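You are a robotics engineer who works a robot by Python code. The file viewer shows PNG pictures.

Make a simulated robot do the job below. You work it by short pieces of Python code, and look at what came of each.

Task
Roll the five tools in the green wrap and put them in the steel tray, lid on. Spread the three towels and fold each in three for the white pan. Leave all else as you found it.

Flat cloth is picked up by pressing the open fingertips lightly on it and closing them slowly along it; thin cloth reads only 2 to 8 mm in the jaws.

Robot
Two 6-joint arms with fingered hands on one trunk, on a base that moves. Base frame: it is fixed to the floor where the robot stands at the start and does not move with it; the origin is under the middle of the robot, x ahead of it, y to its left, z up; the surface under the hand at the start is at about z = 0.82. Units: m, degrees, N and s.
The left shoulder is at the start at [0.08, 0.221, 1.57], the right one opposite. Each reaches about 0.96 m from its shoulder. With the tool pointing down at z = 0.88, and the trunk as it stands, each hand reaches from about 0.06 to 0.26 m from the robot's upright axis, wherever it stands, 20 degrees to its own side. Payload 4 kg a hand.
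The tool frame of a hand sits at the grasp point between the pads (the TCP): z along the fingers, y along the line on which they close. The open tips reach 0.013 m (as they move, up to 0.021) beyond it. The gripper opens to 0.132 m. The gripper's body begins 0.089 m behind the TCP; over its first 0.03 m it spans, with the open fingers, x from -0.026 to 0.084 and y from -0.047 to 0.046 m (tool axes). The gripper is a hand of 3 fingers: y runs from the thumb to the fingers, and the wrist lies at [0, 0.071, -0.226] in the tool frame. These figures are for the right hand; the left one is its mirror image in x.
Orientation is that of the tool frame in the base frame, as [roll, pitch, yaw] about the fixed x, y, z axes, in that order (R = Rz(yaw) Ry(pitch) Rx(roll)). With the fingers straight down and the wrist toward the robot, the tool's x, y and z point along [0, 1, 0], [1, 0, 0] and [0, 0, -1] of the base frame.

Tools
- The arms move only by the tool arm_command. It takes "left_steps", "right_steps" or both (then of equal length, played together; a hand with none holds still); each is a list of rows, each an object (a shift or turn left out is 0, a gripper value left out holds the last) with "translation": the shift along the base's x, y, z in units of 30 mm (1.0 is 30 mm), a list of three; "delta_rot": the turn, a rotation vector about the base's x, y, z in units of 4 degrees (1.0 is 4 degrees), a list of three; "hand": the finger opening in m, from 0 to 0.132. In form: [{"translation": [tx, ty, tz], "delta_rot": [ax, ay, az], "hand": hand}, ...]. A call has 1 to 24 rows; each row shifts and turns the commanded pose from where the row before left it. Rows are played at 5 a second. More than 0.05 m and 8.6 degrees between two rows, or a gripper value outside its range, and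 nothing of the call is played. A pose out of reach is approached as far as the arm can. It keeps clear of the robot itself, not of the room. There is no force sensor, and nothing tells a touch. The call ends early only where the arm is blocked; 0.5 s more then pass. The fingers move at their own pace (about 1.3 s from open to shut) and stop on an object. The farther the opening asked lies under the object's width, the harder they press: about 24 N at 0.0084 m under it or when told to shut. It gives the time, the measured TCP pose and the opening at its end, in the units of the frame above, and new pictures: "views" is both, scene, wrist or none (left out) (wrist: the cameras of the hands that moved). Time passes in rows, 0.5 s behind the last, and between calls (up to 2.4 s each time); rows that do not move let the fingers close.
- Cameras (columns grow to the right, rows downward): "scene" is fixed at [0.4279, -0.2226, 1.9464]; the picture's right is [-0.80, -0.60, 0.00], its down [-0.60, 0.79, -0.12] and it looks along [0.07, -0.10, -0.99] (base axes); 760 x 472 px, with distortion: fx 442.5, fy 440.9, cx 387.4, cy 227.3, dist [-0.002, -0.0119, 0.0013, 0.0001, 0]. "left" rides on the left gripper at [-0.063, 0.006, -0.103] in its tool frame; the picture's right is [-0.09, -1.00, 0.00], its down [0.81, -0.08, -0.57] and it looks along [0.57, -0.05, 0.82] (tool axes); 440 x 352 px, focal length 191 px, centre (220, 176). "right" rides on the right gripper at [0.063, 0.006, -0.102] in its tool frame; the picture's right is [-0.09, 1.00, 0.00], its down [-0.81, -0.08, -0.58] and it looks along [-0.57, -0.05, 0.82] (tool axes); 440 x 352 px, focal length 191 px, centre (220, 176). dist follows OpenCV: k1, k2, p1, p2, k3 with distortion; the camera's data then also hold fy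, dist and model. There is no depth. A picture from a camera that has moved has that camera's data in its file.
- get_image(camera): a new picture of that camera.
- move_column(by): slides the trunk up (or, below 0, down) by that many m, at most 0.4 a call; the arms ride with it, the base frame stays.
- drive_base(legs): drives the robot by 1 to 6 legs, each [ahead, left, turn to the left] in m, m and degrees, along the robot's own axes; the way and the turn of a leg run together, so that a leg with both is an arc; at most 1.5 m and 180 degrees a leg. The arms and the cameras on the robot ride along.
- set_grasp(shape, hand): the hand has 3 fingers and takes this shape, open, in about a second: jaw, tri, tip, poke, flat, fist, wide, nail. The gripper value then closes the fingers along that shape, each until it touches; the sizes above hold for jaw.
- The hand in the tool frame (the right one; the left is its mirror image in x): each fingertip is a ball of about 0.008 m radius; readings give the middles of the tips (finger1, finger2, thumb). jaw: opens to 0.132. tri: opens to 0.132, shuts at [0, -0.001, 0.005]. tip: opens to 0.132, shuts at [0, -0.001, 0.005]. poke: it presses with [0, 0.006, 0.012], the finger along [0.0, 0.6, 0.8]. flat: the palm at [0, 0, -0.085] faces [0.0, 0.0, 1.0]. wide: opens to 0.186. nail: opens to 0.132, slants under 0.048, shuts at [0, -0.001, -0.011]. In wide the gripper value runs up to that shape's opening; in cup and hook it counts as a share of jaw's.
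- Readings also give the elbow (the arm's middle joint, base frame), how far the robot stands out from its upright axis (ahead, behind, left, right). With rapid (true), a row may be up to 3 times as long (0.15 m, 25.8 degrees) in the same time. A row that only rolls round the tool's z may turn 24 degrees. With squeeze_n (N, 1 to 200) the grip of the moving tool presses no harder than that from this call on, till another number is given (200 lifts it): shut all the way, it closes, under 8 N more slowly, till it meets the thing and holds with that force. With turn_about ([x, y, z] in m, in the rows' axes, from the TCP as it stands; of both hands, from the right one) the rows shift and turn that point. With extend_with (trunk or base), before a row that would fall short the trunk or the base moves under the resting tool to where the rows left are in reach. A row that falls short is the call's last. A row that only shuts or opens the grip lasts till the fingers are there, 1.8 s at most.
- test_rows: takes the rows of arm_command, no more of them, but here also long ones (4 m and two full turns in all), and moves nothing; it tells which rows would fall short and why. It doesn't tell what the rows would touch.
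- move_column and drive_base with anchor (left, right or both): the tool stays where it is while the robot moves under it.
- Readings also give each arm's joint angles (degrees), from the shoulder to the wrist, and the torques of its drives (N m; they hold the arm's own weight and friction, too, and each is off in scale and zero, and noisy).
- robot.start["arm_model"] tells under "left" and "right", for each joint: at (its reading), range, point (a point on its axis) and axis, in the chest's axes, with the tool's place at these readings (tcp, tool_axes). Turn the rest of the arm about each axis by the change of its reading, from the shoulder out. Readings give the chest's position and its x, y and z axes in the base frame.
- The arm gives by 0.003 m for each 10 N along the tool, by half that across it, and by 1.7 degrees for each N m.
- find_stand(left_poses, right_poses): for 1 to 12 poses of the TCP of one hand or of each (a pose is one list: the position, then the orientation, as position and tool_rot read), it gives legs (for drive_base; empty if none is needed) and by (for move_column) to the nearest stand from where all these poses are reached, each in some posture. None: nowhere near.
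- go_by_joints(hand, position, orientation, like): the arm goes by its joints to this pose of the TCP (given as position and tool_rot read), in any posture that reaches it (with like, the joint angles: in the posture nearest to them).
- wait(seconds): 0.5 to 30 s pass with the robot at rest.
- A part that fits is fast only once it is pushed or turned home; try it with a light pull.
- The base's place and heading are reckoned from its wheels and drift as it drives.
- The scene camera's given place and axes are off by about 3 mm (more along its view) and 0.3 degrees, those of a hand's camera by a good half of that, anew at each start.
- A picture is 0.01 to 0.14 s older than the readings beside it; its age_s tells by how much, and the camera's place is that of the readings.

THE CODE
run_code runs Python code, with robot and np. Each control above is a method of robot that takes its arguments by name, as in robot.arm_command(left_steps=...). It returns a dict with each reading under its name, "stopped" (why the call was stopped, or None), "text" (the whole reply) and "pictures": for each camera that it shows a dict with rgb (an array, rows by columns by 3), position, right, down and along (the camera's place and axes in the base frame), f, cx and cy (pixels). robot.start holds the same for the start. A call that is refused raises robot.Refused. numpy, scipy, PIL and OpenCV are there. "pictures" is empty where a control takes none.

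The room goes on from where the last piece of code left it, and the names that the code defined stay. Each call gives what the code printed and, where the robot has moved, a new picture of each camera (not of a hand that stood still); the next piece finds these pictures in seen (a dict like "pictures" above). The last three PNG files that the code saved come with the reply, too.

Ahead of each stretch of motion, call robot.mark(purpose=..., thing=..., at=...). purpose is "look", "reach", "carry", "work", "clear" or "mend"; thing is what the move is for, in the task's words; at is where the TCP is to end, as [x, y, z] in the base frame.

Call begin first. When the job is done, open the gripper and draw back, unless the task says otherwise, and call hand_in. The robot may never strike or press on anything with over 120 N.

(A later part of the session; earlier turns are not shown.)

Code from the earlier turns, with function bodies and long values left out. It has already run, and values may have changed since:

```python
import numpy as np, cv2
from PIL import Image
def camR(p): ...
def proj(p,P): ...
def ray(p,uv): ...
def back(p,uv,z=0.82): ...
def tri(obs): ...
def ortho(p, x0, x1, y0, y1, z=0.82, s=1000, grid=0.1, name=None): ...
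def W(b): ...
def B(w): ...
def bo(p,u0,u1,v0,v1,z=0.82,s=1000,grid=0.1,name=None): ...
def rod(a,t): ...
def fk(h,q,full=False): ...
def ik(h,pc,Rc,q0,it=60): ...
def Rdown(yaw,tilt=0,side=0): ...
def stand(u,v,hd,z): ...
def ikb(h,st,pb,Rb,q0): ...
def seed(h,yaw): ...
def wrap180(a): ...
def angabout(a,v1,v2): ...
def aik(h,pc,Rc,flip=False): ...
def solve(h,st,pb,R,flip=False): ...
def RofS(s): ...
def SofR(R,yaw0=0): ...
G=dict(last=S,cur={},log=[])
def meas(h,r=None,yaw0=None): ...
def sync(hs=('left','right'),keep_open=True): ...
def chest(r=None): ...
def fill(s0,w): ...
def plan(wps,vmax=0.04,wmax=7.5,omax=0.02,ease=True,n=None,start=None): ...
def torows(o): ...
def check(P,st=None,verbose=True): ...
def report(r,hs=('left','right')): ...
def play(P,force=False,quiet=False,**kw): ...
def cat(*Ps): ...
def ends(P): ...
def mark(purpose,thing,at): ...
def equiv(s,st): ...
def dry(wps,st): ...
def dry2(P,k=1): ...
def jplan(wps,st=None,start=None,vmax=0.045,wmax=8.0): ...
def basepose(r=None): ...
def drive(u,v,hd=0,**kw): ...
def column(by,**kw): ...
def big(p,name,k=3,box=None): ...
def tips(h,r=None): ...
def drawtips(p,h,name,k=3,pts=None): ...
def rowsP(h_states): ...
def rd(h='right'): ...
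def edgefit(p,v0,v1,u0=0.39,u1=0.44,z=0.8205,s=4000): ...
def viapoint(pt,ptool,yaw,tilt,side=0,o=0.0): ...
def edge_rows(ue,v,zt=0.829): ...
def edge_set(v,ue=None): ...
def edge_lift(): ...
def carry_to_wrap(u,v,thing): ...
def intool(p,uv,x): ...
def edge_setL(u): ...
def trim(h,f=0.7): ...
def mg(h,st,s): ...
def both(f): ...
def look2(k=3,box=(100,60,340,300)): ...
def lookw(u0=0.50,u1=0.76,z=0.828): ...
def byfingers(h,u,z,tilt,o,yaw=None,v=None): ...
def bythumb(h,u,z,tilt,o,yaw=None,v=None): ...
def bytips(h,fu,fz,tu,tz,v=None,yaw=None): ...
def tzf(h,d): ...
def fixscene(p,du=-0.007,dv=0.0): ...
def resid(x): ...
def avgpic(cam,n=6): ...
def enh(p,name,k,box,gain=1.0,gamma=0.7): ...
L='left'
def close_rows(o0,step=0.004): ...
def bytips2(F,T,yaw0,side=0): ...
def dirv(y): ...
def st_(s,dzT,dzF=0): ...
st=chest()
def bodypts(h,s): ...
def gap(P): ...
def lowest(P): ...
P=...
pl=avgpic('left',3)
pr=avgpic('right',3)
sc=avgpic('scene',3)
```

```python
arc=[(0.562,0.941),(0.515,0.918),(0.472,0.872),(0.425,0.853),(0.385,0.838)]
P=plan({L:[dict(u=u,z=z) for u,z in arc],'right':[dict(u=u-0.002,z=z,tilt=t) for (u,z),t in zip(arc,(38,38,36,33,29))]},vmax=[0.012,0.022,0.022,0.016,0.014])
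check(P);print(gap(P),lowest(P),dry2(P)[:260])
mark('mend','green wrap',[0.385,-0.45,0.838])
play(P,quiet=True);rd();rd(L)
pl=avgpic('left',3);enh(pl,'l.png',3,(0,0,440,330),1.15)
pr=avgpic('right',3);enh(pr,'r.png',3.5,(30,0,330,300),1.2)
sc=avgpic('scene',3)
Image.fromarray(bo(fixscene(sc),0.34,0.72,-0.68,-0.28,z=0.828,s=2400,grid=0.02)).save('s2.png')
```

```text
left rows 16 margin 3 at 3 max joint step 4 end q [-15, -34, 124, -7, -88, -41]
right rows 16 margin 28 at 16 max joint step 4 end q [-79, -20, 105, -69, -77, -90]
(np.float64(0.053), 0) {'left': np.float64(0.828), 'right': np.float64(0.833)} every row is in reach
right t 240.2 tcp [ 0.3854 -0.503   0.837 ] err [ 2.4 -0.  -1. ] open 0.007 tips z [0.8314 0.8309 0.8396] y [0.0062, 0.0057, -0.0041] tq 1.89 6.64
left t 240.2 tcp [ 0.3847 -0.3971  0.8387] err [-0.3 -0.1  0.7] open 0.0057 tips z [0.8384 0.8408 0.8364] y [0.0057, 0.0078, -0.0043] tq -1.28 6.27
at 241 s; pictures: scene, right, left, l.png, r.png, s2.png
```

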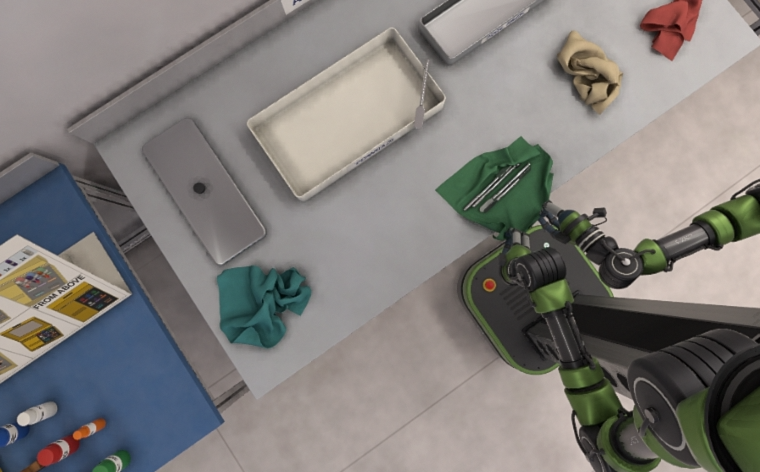

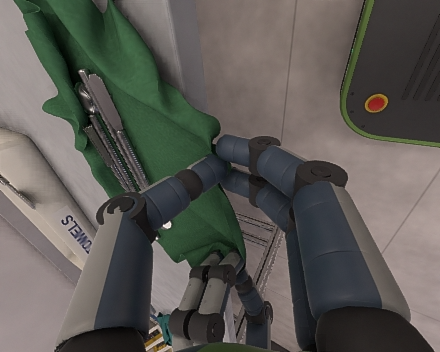

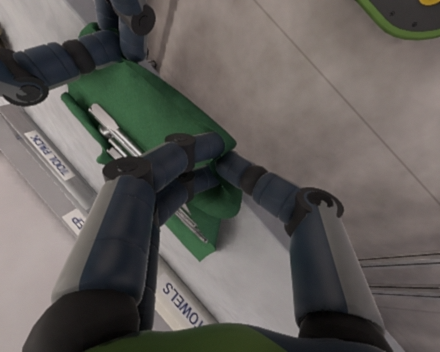

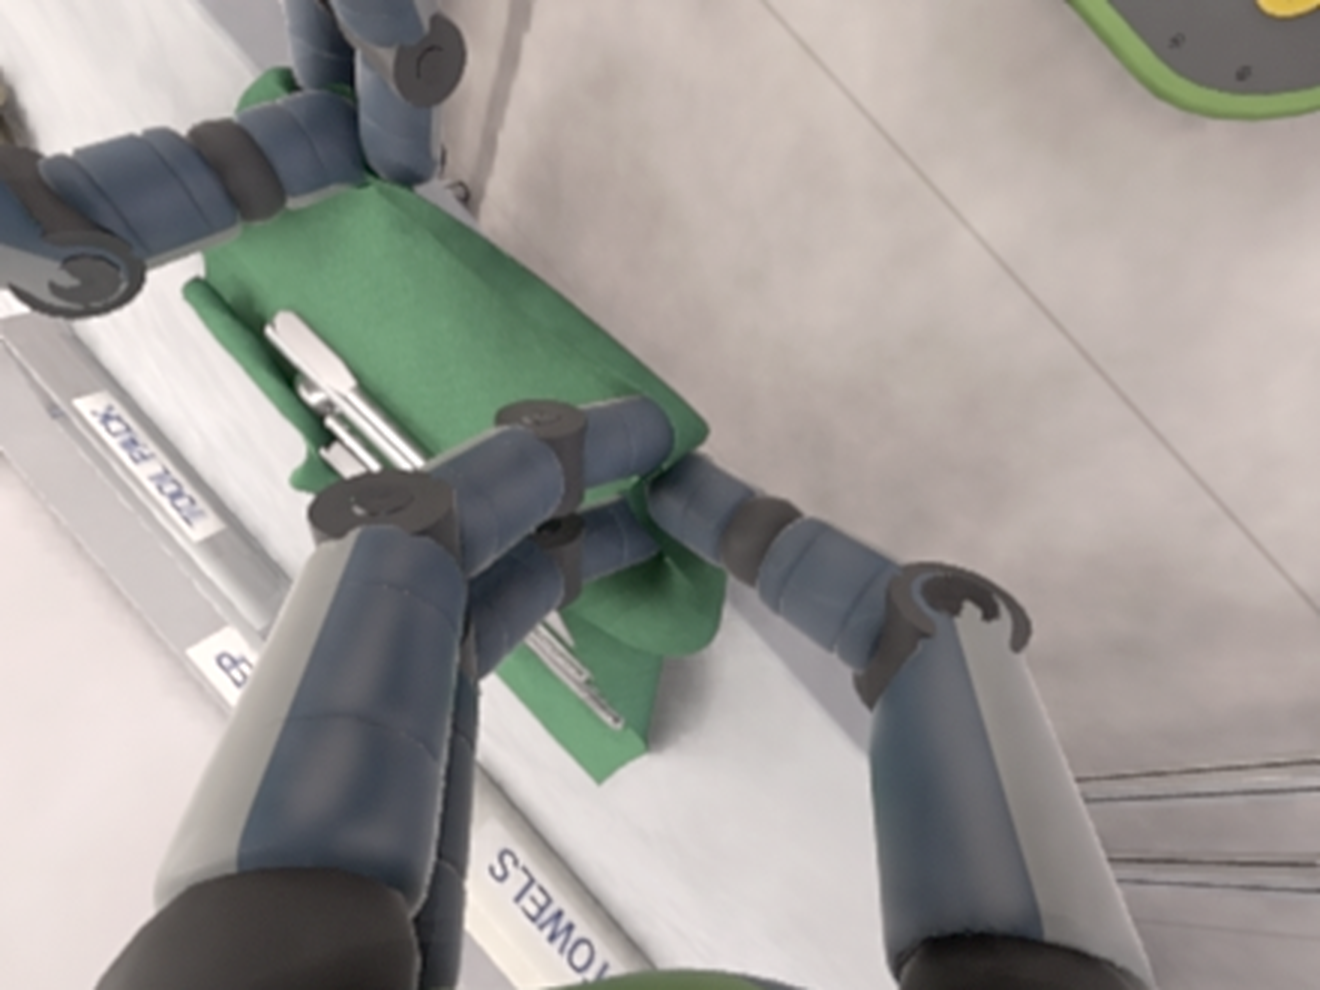

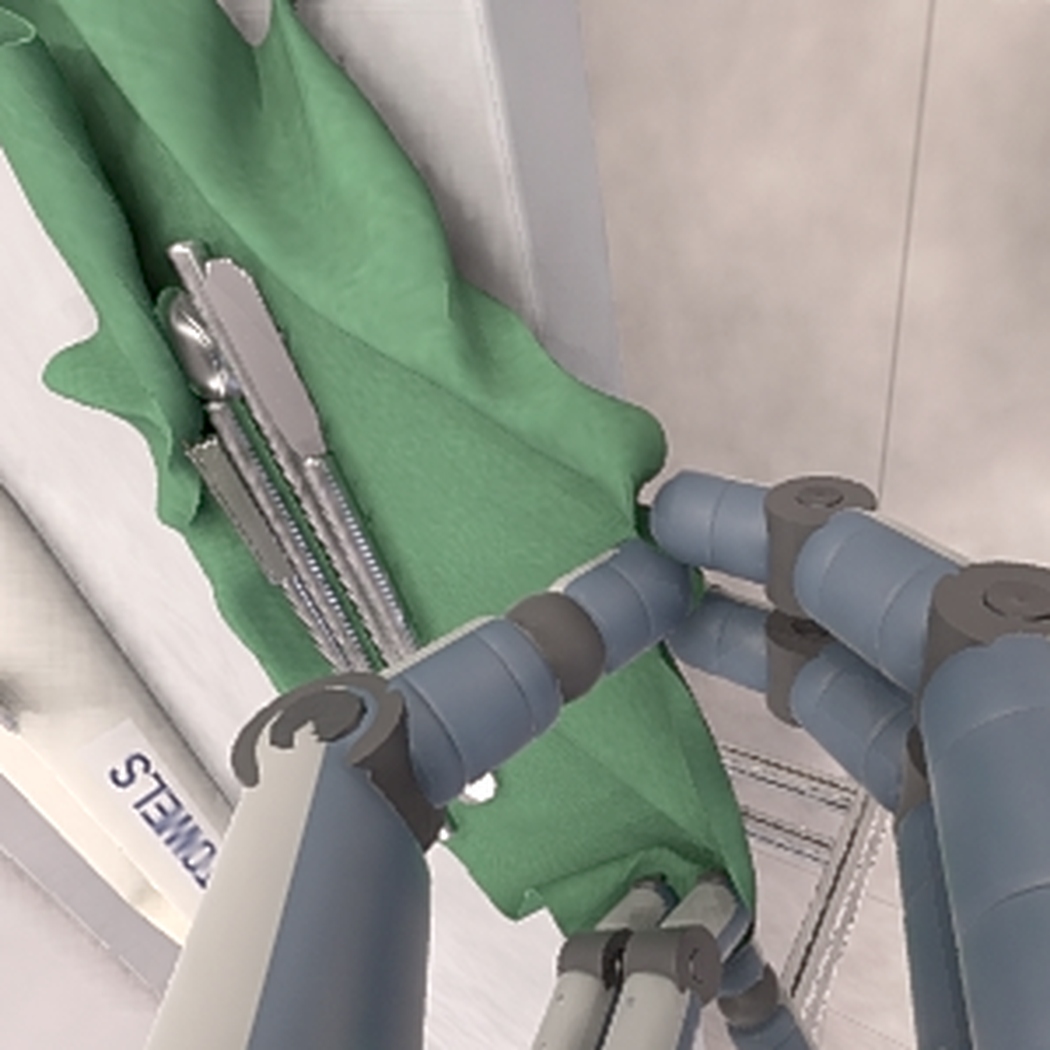

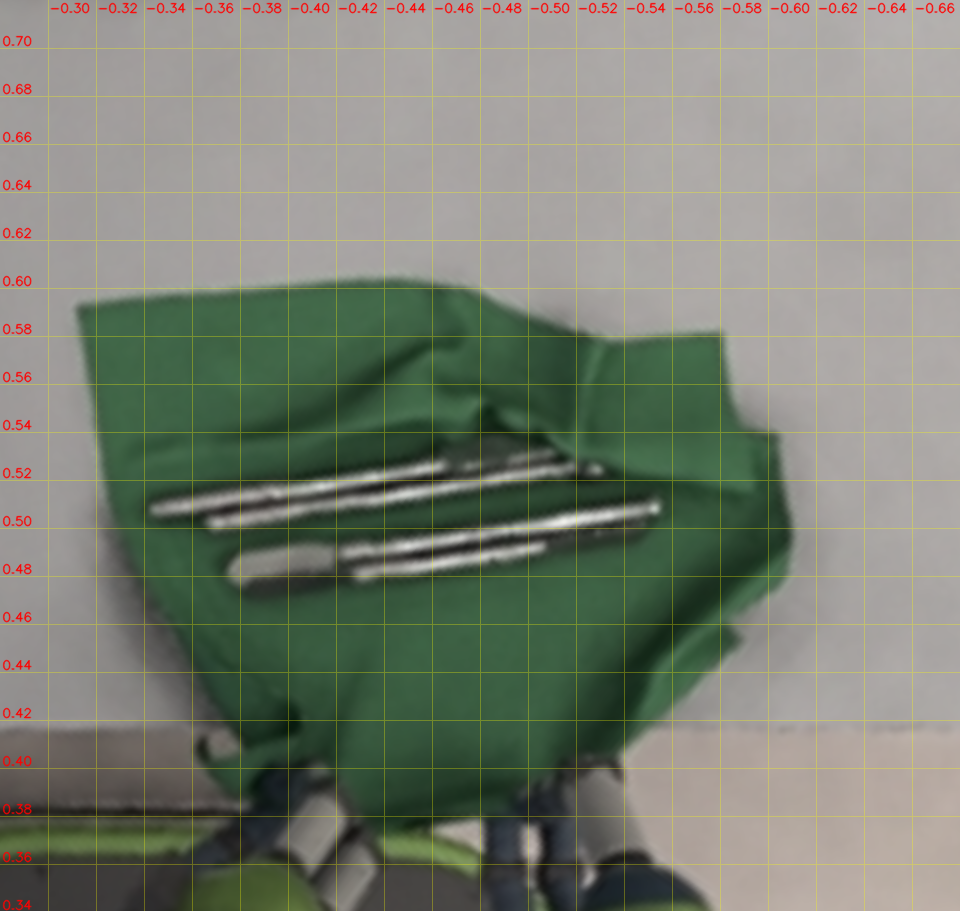

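```python
R_='right'
P1=rowsP({L:[dict(dz=-0.003,o=0.012),dict(dz=-0.003,o=0.028),dict(o=0.04),dict(du=-0.01,dz=0.012),dict(du=-0.008,dz=0.022)],
          R_:[dict(dz=-0.003,o=0.012),dict(dz=-0.003,o=0.028),dict(o=0.04),dict(du=-0.01,dz=0.012),dict(du=-0.006,dz=0.022)]})
P2=jplan({L:[[0.42,-0.385,0.92,-80,-22,8,0.035],[0.62,-0.37,0.945,-115,0,0,0.028],[0.785,-0.405,0.925,-135,0,0,0.022]],
          R_:[[0.42,-0.56,0.91,176,22,0,0.04],[0.50,-0.63,0.93,160,10,0,0.04],[0.53,-0.65,0.93,150,5,0,0.04]]},start=ends(P1))
P=cat(P1,P2);check(P);print(gap(P),lowest(P),dry2(P)[:260])
mark('reach','wide spatula',[0.803,-0.419,0.888])
play(P,quiet=True);rd();rd(L)
pl=avgpic('left',3);drawtips(pl,L,'l.png',3)
pr=avgpic('right',3);enh(pr,'r.png',3,(0,0,440,330),1.2)
sc=avgpic('scene',3)
Image.fromarray(np.hstack([bo(fixscene(sc),0.36,0.68,-0.66,-0.28,z=0.828,s=1900,grid=0.02),bo(pl,0.70,0.90,-0.52,-0.32,z=0.887,s=3040,grid=0.02)])).save('s2.png')
```

```text
left rows 19 margin 3 at 9 max joint step 11 end q [-14, 35, 62, -35, -77, -118]
right rows 19 margin 23 at 14 max joint step 8 end q [-26, -7, 119, -36, -84, -130]
(np.float64(0.057), 5) {'left': np.float64(0.815), 'right': np.float64(0.821)} every row is in reach
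right t 245.9 tcp [ 0.5326 -0.6512  0.9287] err [ 2.6 -1.2 -1.3] open 0.0395 tips z [0.9206 0.9209 0.9272] y [0.0285, 0.0283, -0.0294] tq 5.63 6.56
left t 245.9 tcp [ 0.7848 -0.4032  0.9266] err [-0.2  1.8  1.6] open 0.0219 tips z [0.9214 0.9209 0.9217] y [0.019, 0.0187, -0.0201] tq 19.62 6.37
at 246 s; pictures: scene, right, left, l.png, r.png, s2.png
```

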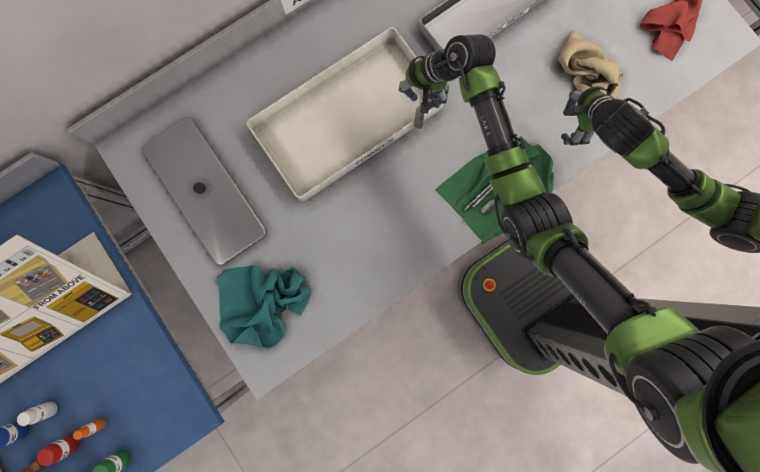

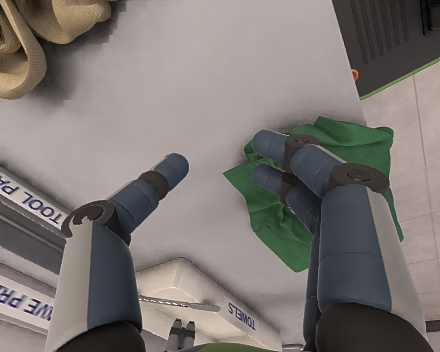

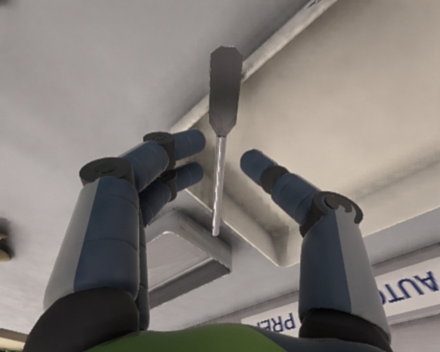

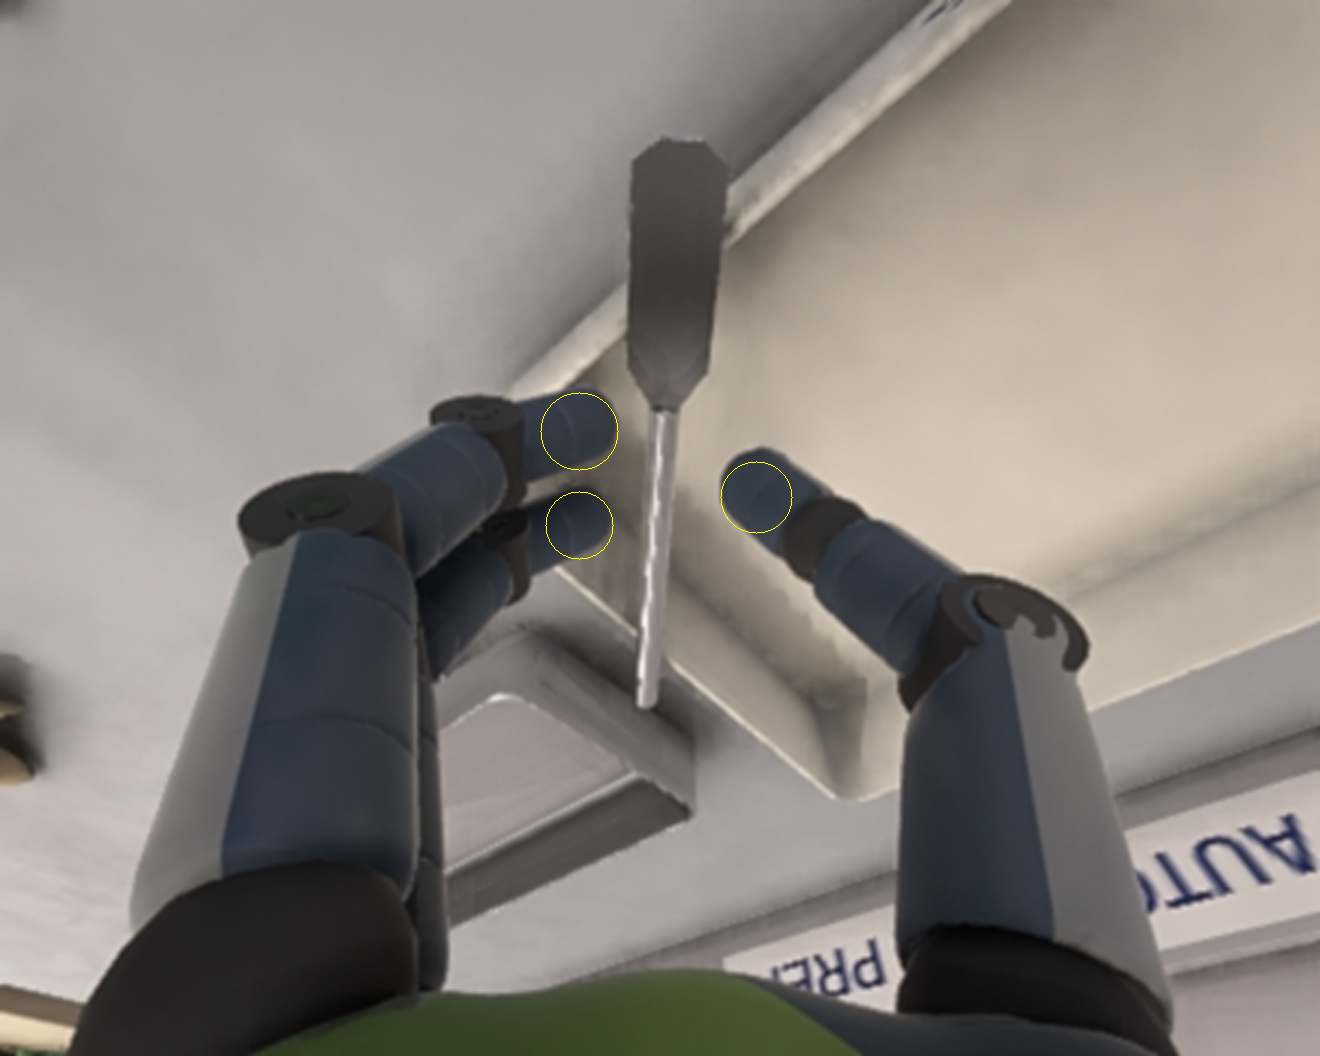

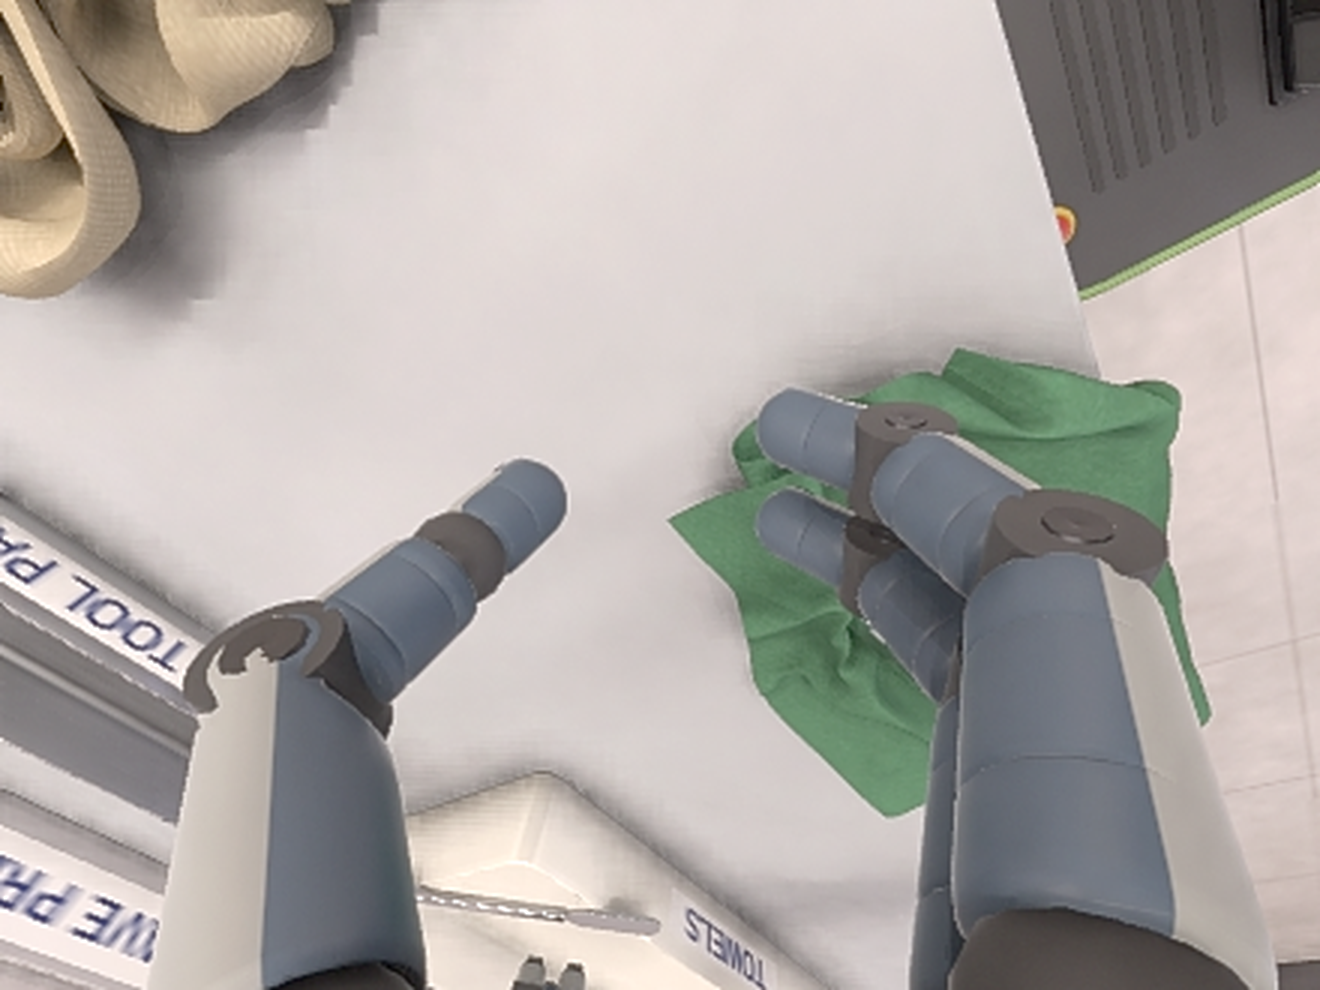

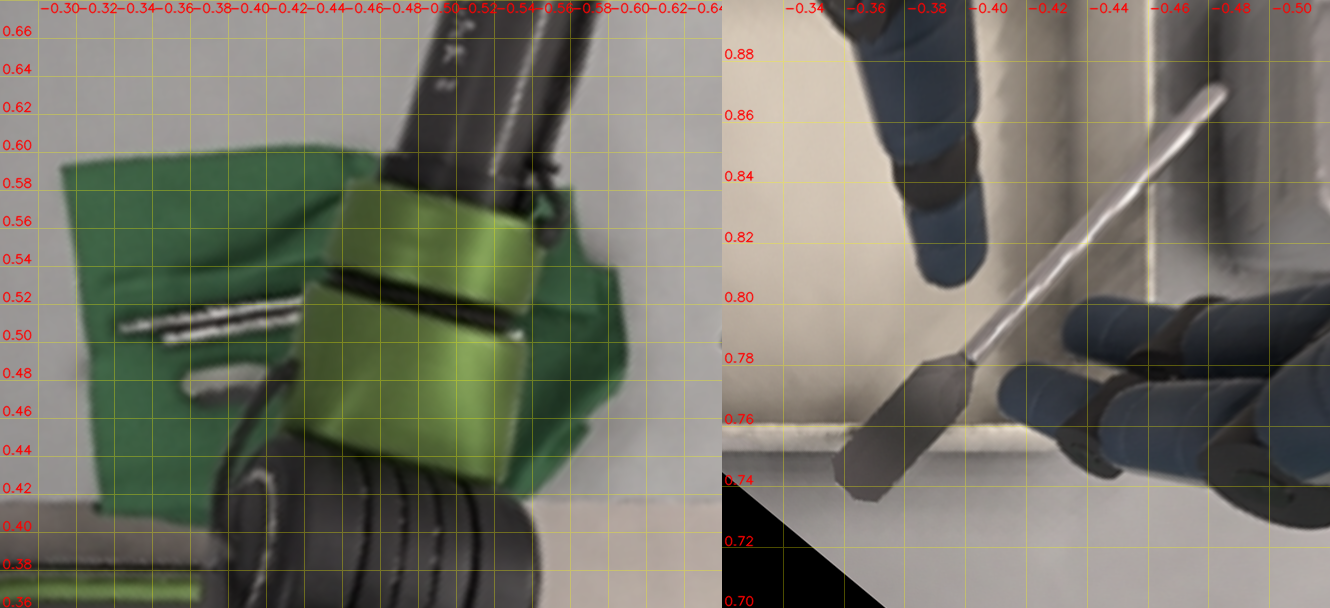

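```python
trim(L,0.6)
P1=plan({L:[dict(u=0.8015,v=-0.4193,z=0.905,yaw=-133.3,o=0.018),dict(u=0.8024,v=-0.4202,z=0.8885,o=0.018)]},vmax=[0.02,0.009])
k=[P1[L][-1]]
for w in [dict(o=0.0),dict(dz=0.005),dict(dz=0.012)]:k.append(fill(k[-1],w))
P=cat(P1,{L:np.array(k)})
play(P,quiet=True,squeeze_n=14);rd(L)
pl=avgpic('left',3);drawtips(pl,L,'l.png',2.5)
```

```text
left t 248.8 tcp [ 0.8013 -0.4215  0.9044] err [-1.1 -1.3 -1.1] open 0.0041 tips z [0.8994 0.8989 0.9003] y [0.0091, 0.0086, -0.011] tq 21.43 7.24
at 249 s; pictures: scene, left, l.png
```

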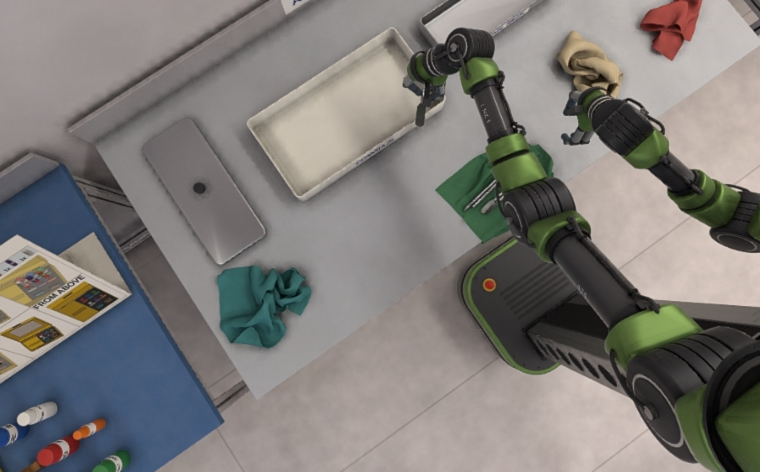

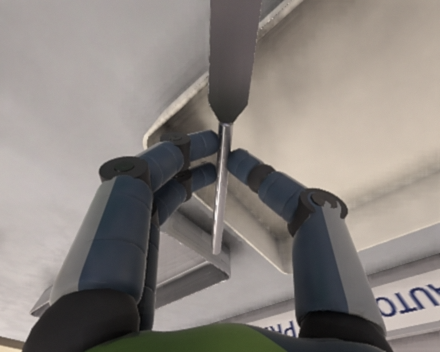

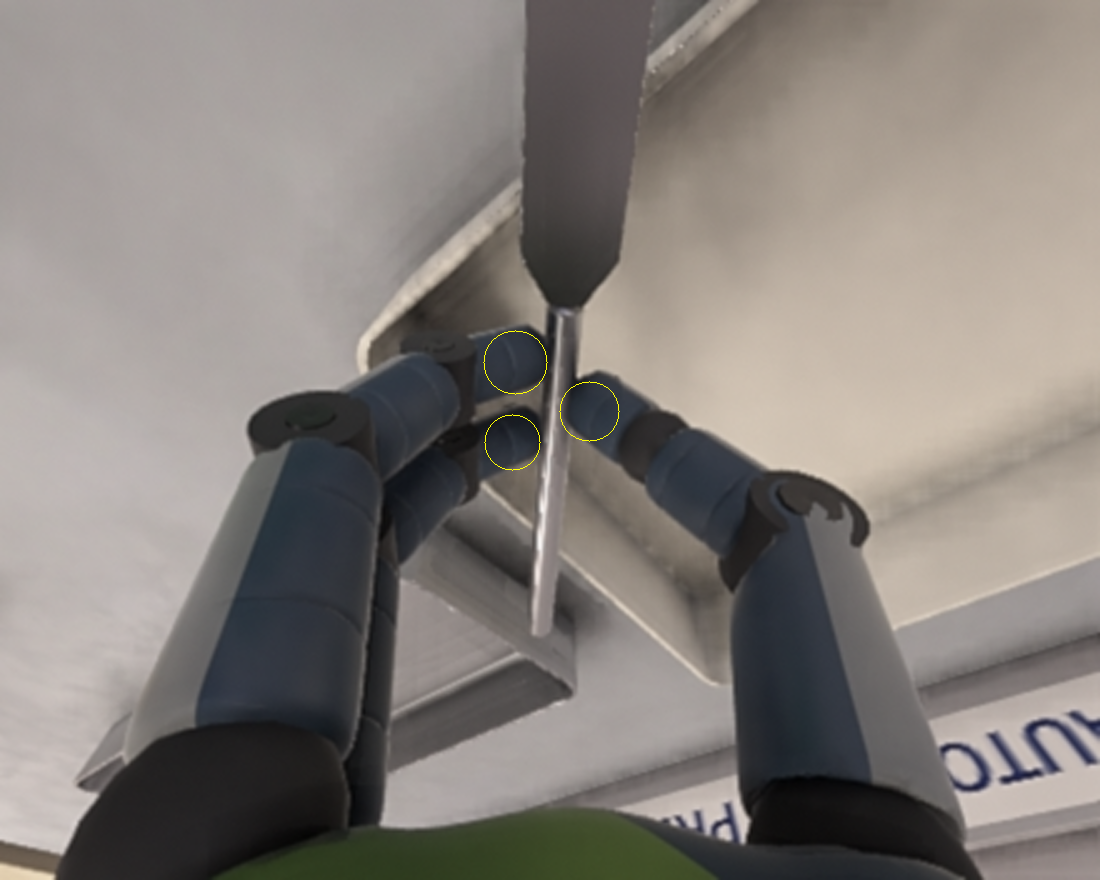

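```python
P=plan({L:[dict(u=0.74,v=-0.425,z=0.925,yaw=-142),dict(u=0.56,v=-0.45,z=0.895,yaw=-166),dict(u=0.503,v=-0.468,z=0.862,yaw=-172.5)],
        R_:[dict(),dict(u=0.55,v=-0.665,z=0.92,yaw=160),dict(u=0.56,v=-0.668,z=0.91,yaw=165,tilt=0)]},vmax=[0.03,0.035,0.022])
check(P);print(gap(P),dry2(P)[:260])
mark('carry','wide spatula',[0.503,-0.468,0.846])
play(P,quiet=True,squeeze_n=14);rd(L)
pl=avgpic('left',3);drawtips(pl,L,'l.png',2.5);pr=avgpic('right',3)
Image.fromarray(np.vstack([bo(pl,0.40,0.62,-0.66,-0.28,z=0.827,s=2600,grid=0.02),bo(pr,0.40,0.62,-0.66,-0.28,z=0.827,s=2600,grid=0.02)])).save('o0.png')
```

```text
left rows 12 margin 32 at 9 max joint step 11 end q [-33, -10, 111, -26, -71, -137]
right rows 12 margin 22 at 12 max joint step 3 end q [-17, -5, 114, -20, -75, -150]
(np.float64(0.05), 9) every row is in reach
left t 252.2 tcp [ 0.502  -0.4698  0.8617] err [-1.  -1.8 -0.3] open 0.0041 tips z [0.8567 0.8553 0.8576] y [0.0091, 0.0091, -0.011] tq 6.22 7.34
at 252 s; pictures: scene, right, left, l.png, o0.png
```

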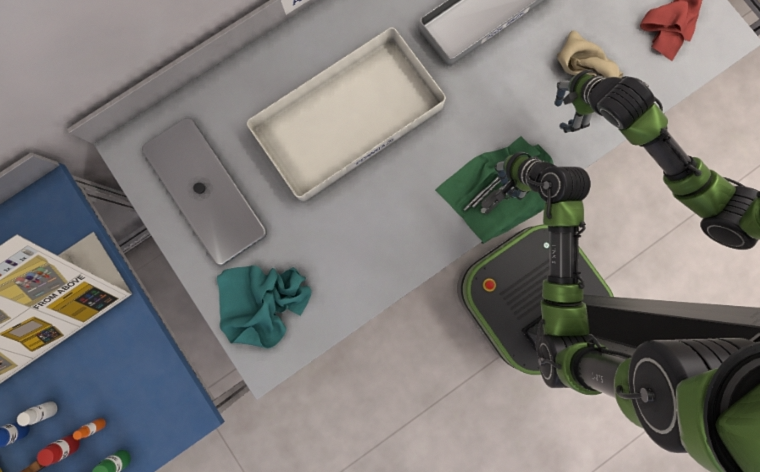

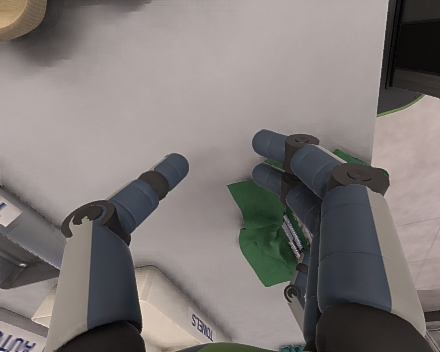

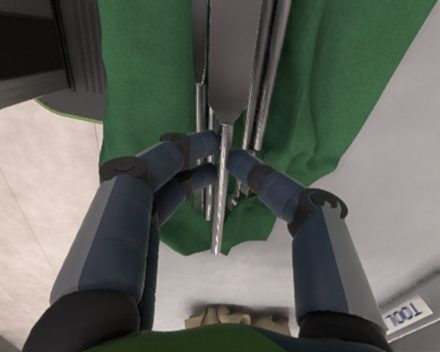

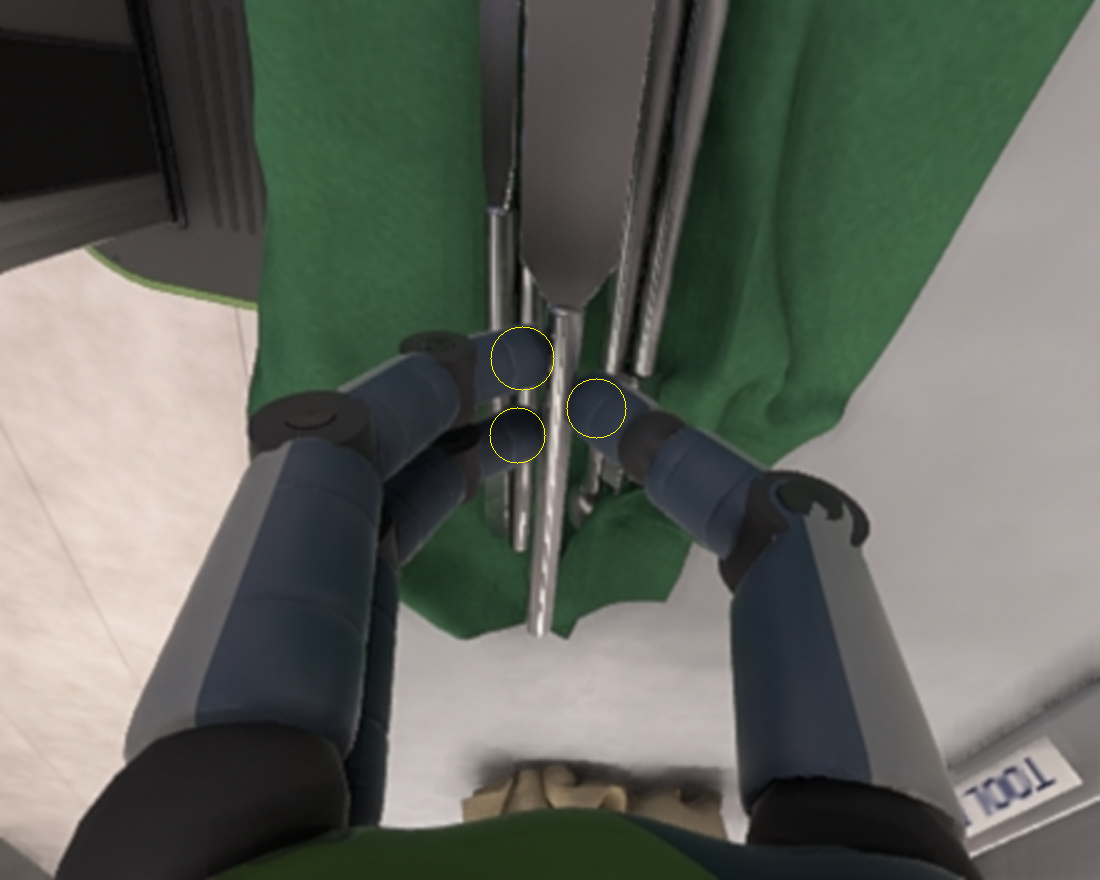

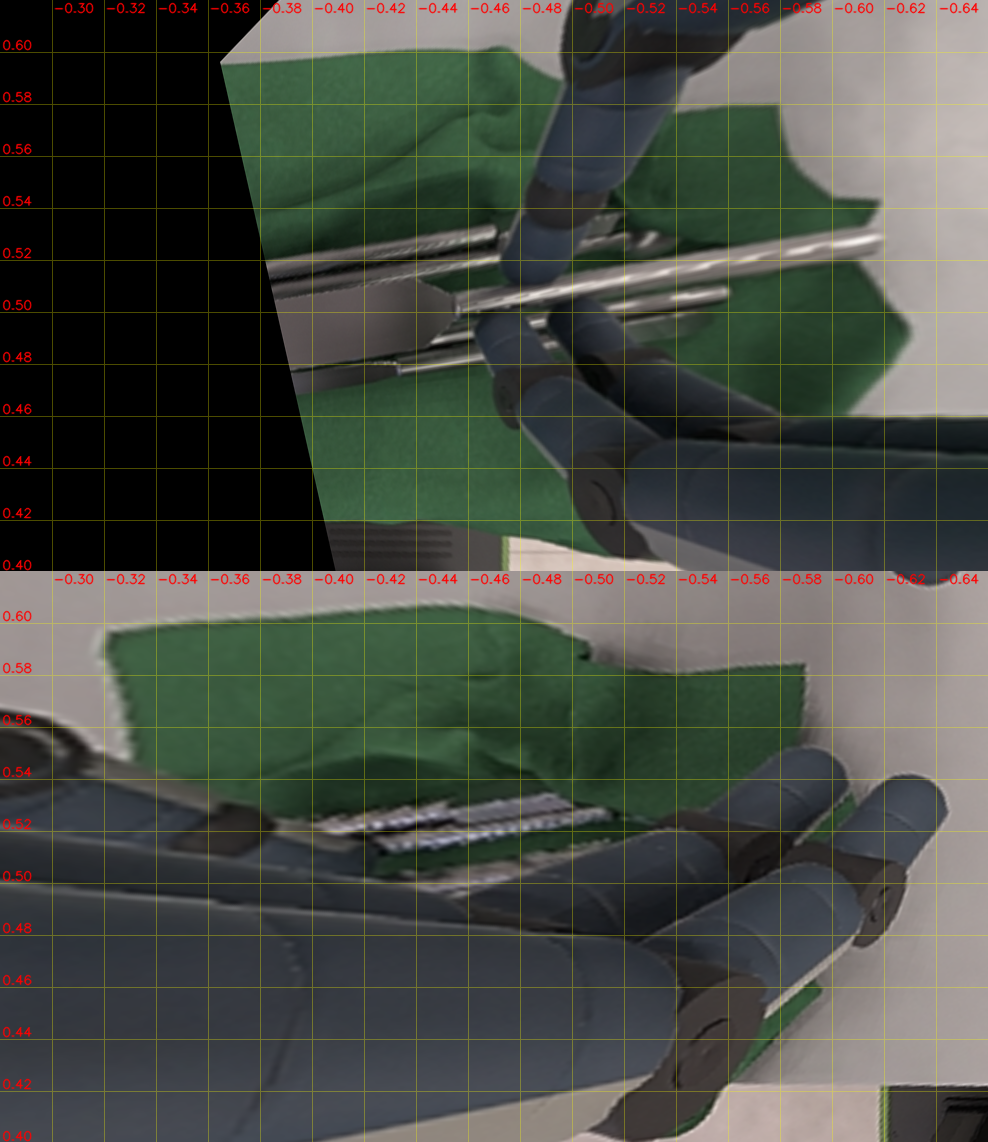

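```python
P1=plan({L:[dict(u=0.509,v=-0.467,z=0.846)]},vmax=0.008)
k=[P1[L][-1]]
for w in [dict(o=0.008),dict(o=0.012),dict(o=0.016),dict(dz=0.008)]:k.append(fill(k[-1],w))
a=viapoint([0.5062,-0.326,0.8328],[0.012,0.008,0.005],-172.5,0,0,0.0)
P2=plan({L:[dict(dv=0.02,z=0.875),[a[0],a[1]-0.01,0.872,-172.5,0,0,0.003],[a[0],a[1],0.846,-172.5,0,0,0.002]]},vmax=[0.025,0.035,0.018],start={L:k[-1]})
P=cat(P1,{L:np.array(k)},P2);check(P);print(gap(P),dry2(P)[:260])
play(P,quiet=True);rd(L)
pl=avgpic('left',3);drawtips(pl,L,'l.png',2.5);sc=avgpic('scene',3)
Image.fromarray(np.vstack([bo(pl,0.40,0.62,-0.66,-0.28,z=0.827,s=2600,grid=0.02),bo(fixscene(sc),0.40,0.62,-0.66,-0.28,z=0.827,s=2600,grid=0.02)])).save('o0.png')
```

```text
left rows 16 margin 5 at 15 max joint step 7 end q [-4, -16, 114, -9, -59, -166]
(np.float64(0.068), 0) every row is in reach
left t 256.6 tcp [ 0.5117 -0.3131  0.846 ] err [-0.8 -0.  -0. ] open 0.0 tips z [0.8416 0.8419 0.8446] y [0.0032, 0.0048, -0.0024] tq 3.67 5.78
at 257 s; pictures: scene, left, l.png, o0.png
```

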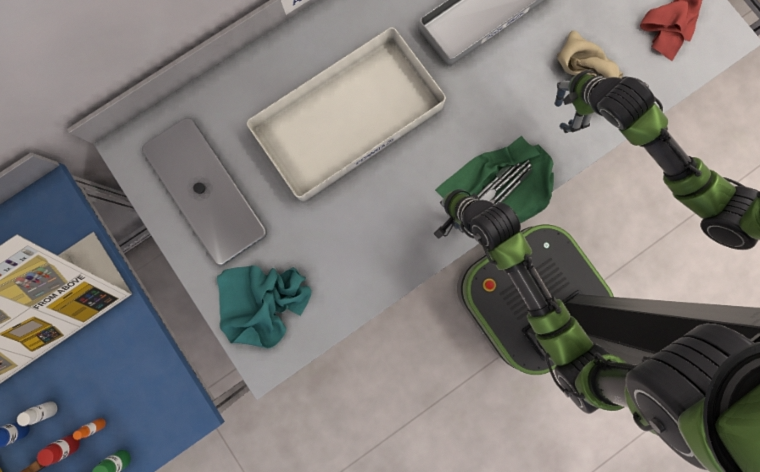

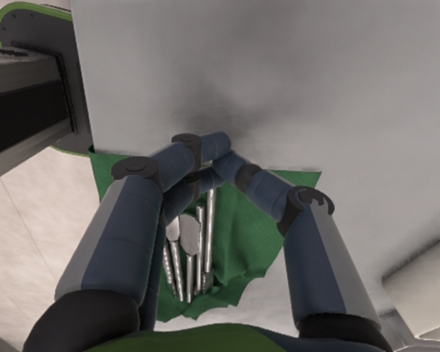

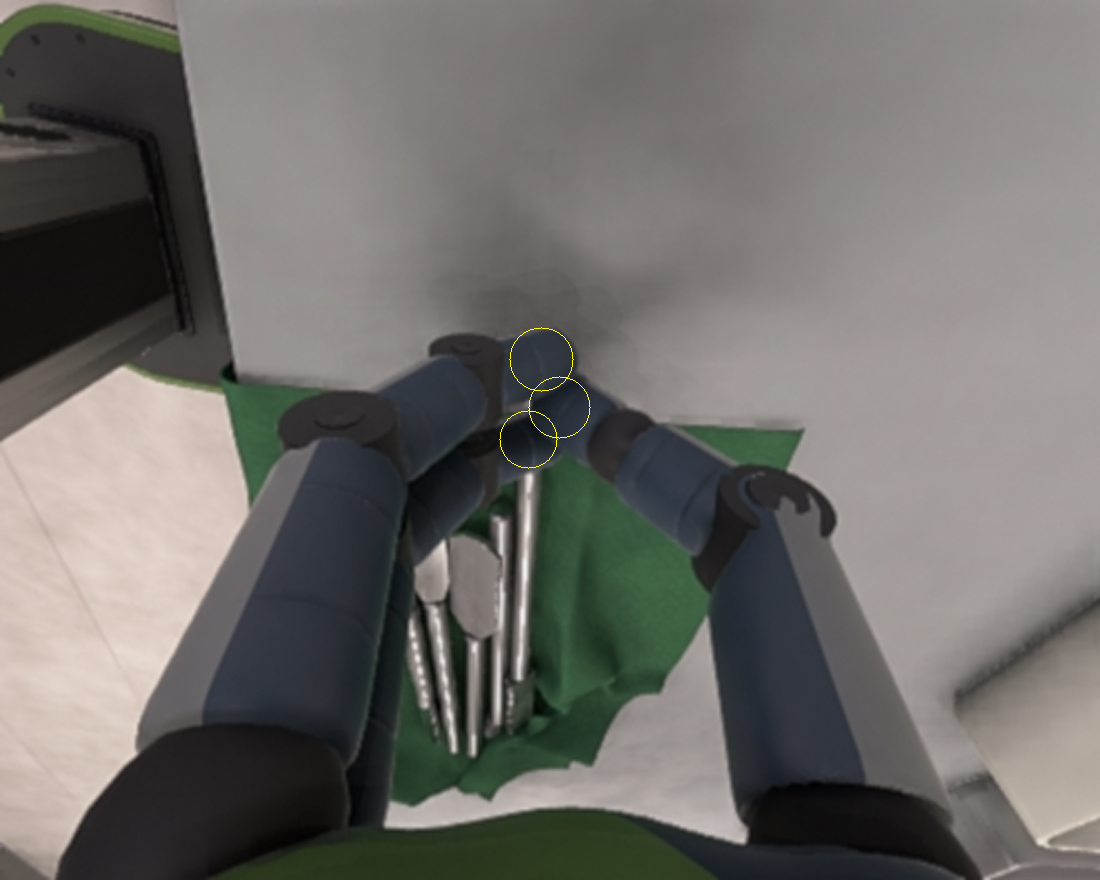

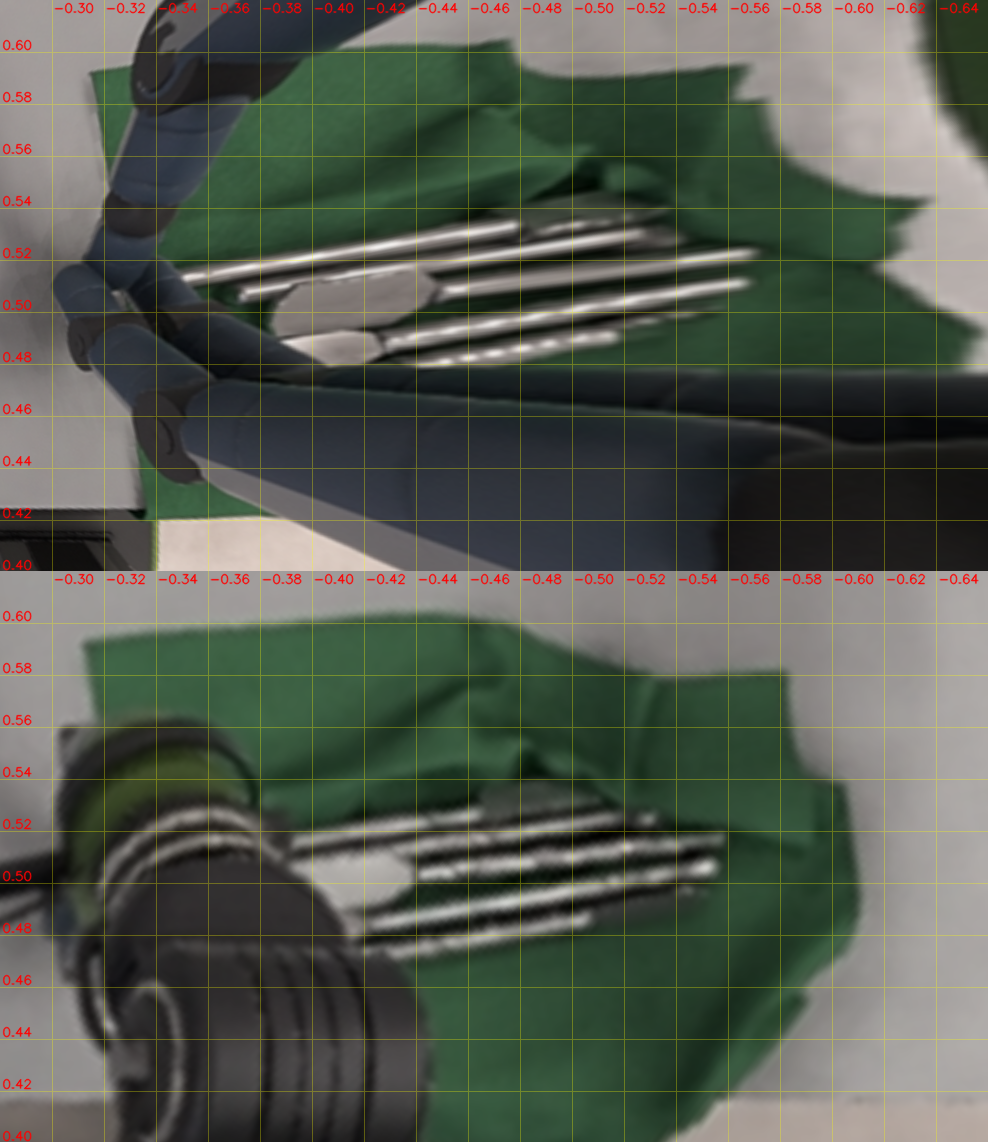

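```python
print(np.round(tips(L),4))
t=tips(L);lead=t[np.argmin(t[:,1])];c=G['cur'][L]
du=0.5085-lead[0];dz=0.8328-lead[2]
P=plan({L:[dict(du=du,dz=dz),dict(du=0.0052,dv=-0.0335),dict(dv=0.006,dz=0.006),dict(dz=0.02,dv=0.004,du=0.008)]},vmax=[0.008,0.008,0.008,0.02])
mark('mend','scoop',P[L][-4])
play(P,quiet=True);rd(L)
pl=avgpic('left',3);drawtips(pl,L,'l.png',2.5)
for z in (1.431,1.48,1.52):
  st=stand(0.088,-0.523,-1,z)
  print(z,'L',[(y,s,mg(L,st,[0.588,-0.347,0.8305,y,0,s])) for y in (-80,-90,100,90) for s in (0,5)],'\n   R',[(y,mg(R_,st,[0.572,-0.552,0.8305,y,0,0])) for y in (80,90,100,-80,-90,-100)])
```

```text
[[ 0.507  -0.3021  0.8416]
 [ 0.5086 -0.3262  0.8419]
 [ 0.5141 -0.313   0.8446]]
left t 259.1 tcp [ 0.5242 -0.3379  0.8611] err [-1.5 -1.3 -1.8] open 0.0 tips z [0.8567 0.8568 0.8597] y [0.0032, 0.0023, -0.0024] tq 4.68 7.05
1.431 L [(-80, 0, 6), (-80, 5, 8), (-90, 0, 12), (-90, 5, 14), (100, 0, 25), (100, 5, 21), (90, 0, 19), (90, 5, 16)] 
   R [(80, -1), (90, 3), (100, 8), (-80, 26), (-90, 32), (-100, 38)]
1.48 L [(-80, 0, 13), (-80, 5, 15), (-90, 0, 18), (-90, 5, 21), (100, 0, 31), (100, 5, 28), (90, 0, 25), (90, 5, 22)] 
   R [(80, 7), (90, 11), (100, 15), (-80, 32), (-90, 38), (-100, 44)]
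1.52 L [(-80, 0, 19), (-80, 5, 21), (-90, 0, 24), (-90, 5, 26), (100, 0, 37), (100, 5, 33), (90, 0, 31), (90, 5, 28)] 
   R [(80, 14), (90, 18), (100, 22), (-80, 38), (-90, 44), (-100, 50)]
at 259 s; pictures: scene, left, l.png
```

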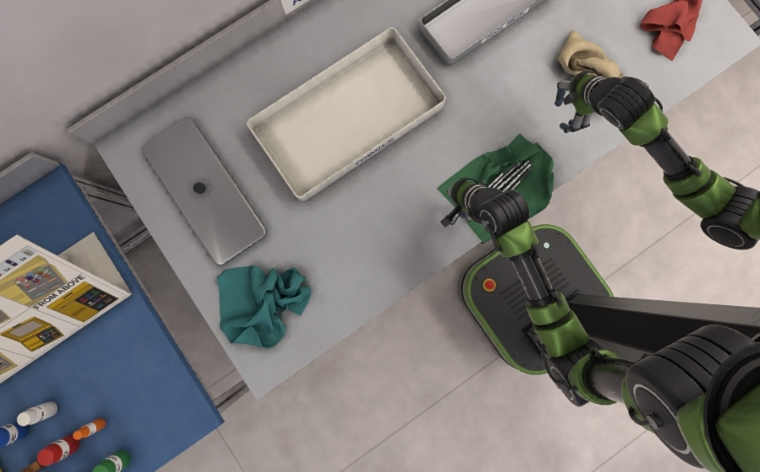

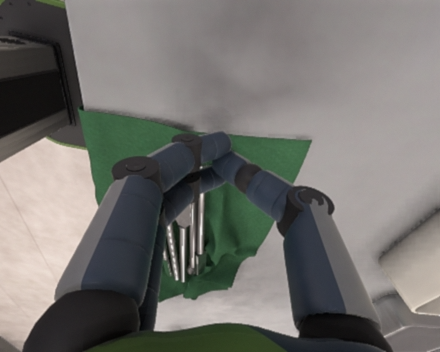

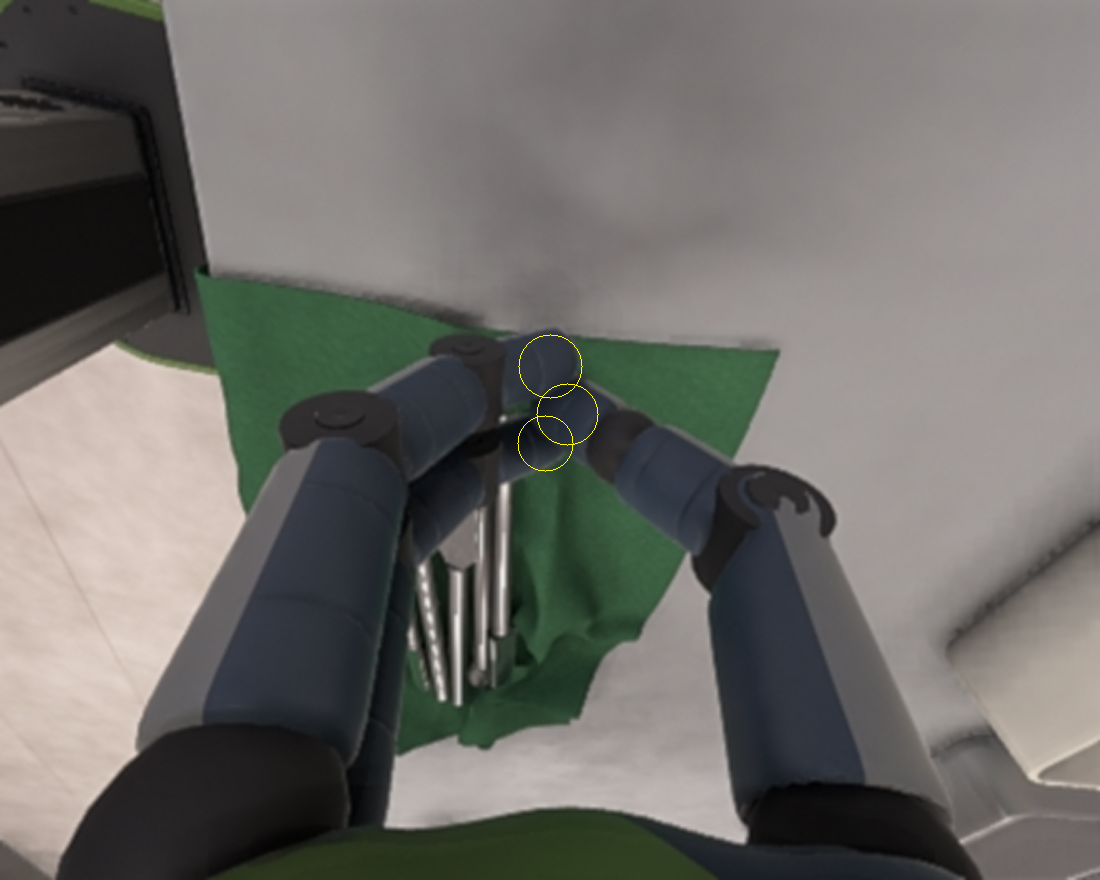

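```python
P=plan({L:[dict(u=0.555,v=-0.32,z=0.885,yaw=-145,tilt=-6,o=0.02),dict(u=0.585,v=-0.315,z=0.875,yaw=-110,tilt=-14,o=0.034)],
        R_:[dict(u=0.57,v=-0.61,z=0.90,yaw=128,o=0.036),dict(u=0.572,v=-0.557,z=0.862,yaw=95,tilt=-3,side=0,o=0.034)]},vmax=0.025,wmax=8)
check(P);print(gap(P),dry2(P)[:260])
mark('reach','green wrap',[0.572,-0.555,0.831])
play(P,quiet=True);rd(L);rd()
pl=avgpic('left',3);pr=avgpic('right',3);drawtips(pr,R_,'r.png',2.5)
Image.fromarray(np.vstack([bo(pl,0.46,0.66,-0.66,-0.28,z=0.824,s=2800,grid=0.02),bo(pr,0.46,0.66,-0.66,-0.28,z=0.824,s=2800,grid=0.02)])).save('o0.png')
```

```text
left rows 11 margin 10 at 0 max joint step 6 end q [-3, 6, 99, -25, -96, -111]
right rows 11 margin 3 at 11 max joint step 9 end q [-32, 14, 84, -36, -112, -74]
(np.float64(0.051), 11) every row is in reach
left t 261.9 tcp [ 0.5825 -0.3144  0.8746] err [-2.5  0.6 -0.4] open 0.0332 tips z [0.876  0.8756 0.8651] y [0.0246, 0.0253, -0.0262] tq 11.27 6.47
right t 261.9 tcp [ 0.573  -0.5557  0.8618] err [ 1.   1.3 -0.2] open 0.0347 tips z [0.8585 0.8581 0.8571] y [0.0254, 0.0256, -0.0269] tq 10.34 6.72
at 262 s; pictures: scene, right, left, r.png, o0.png
```

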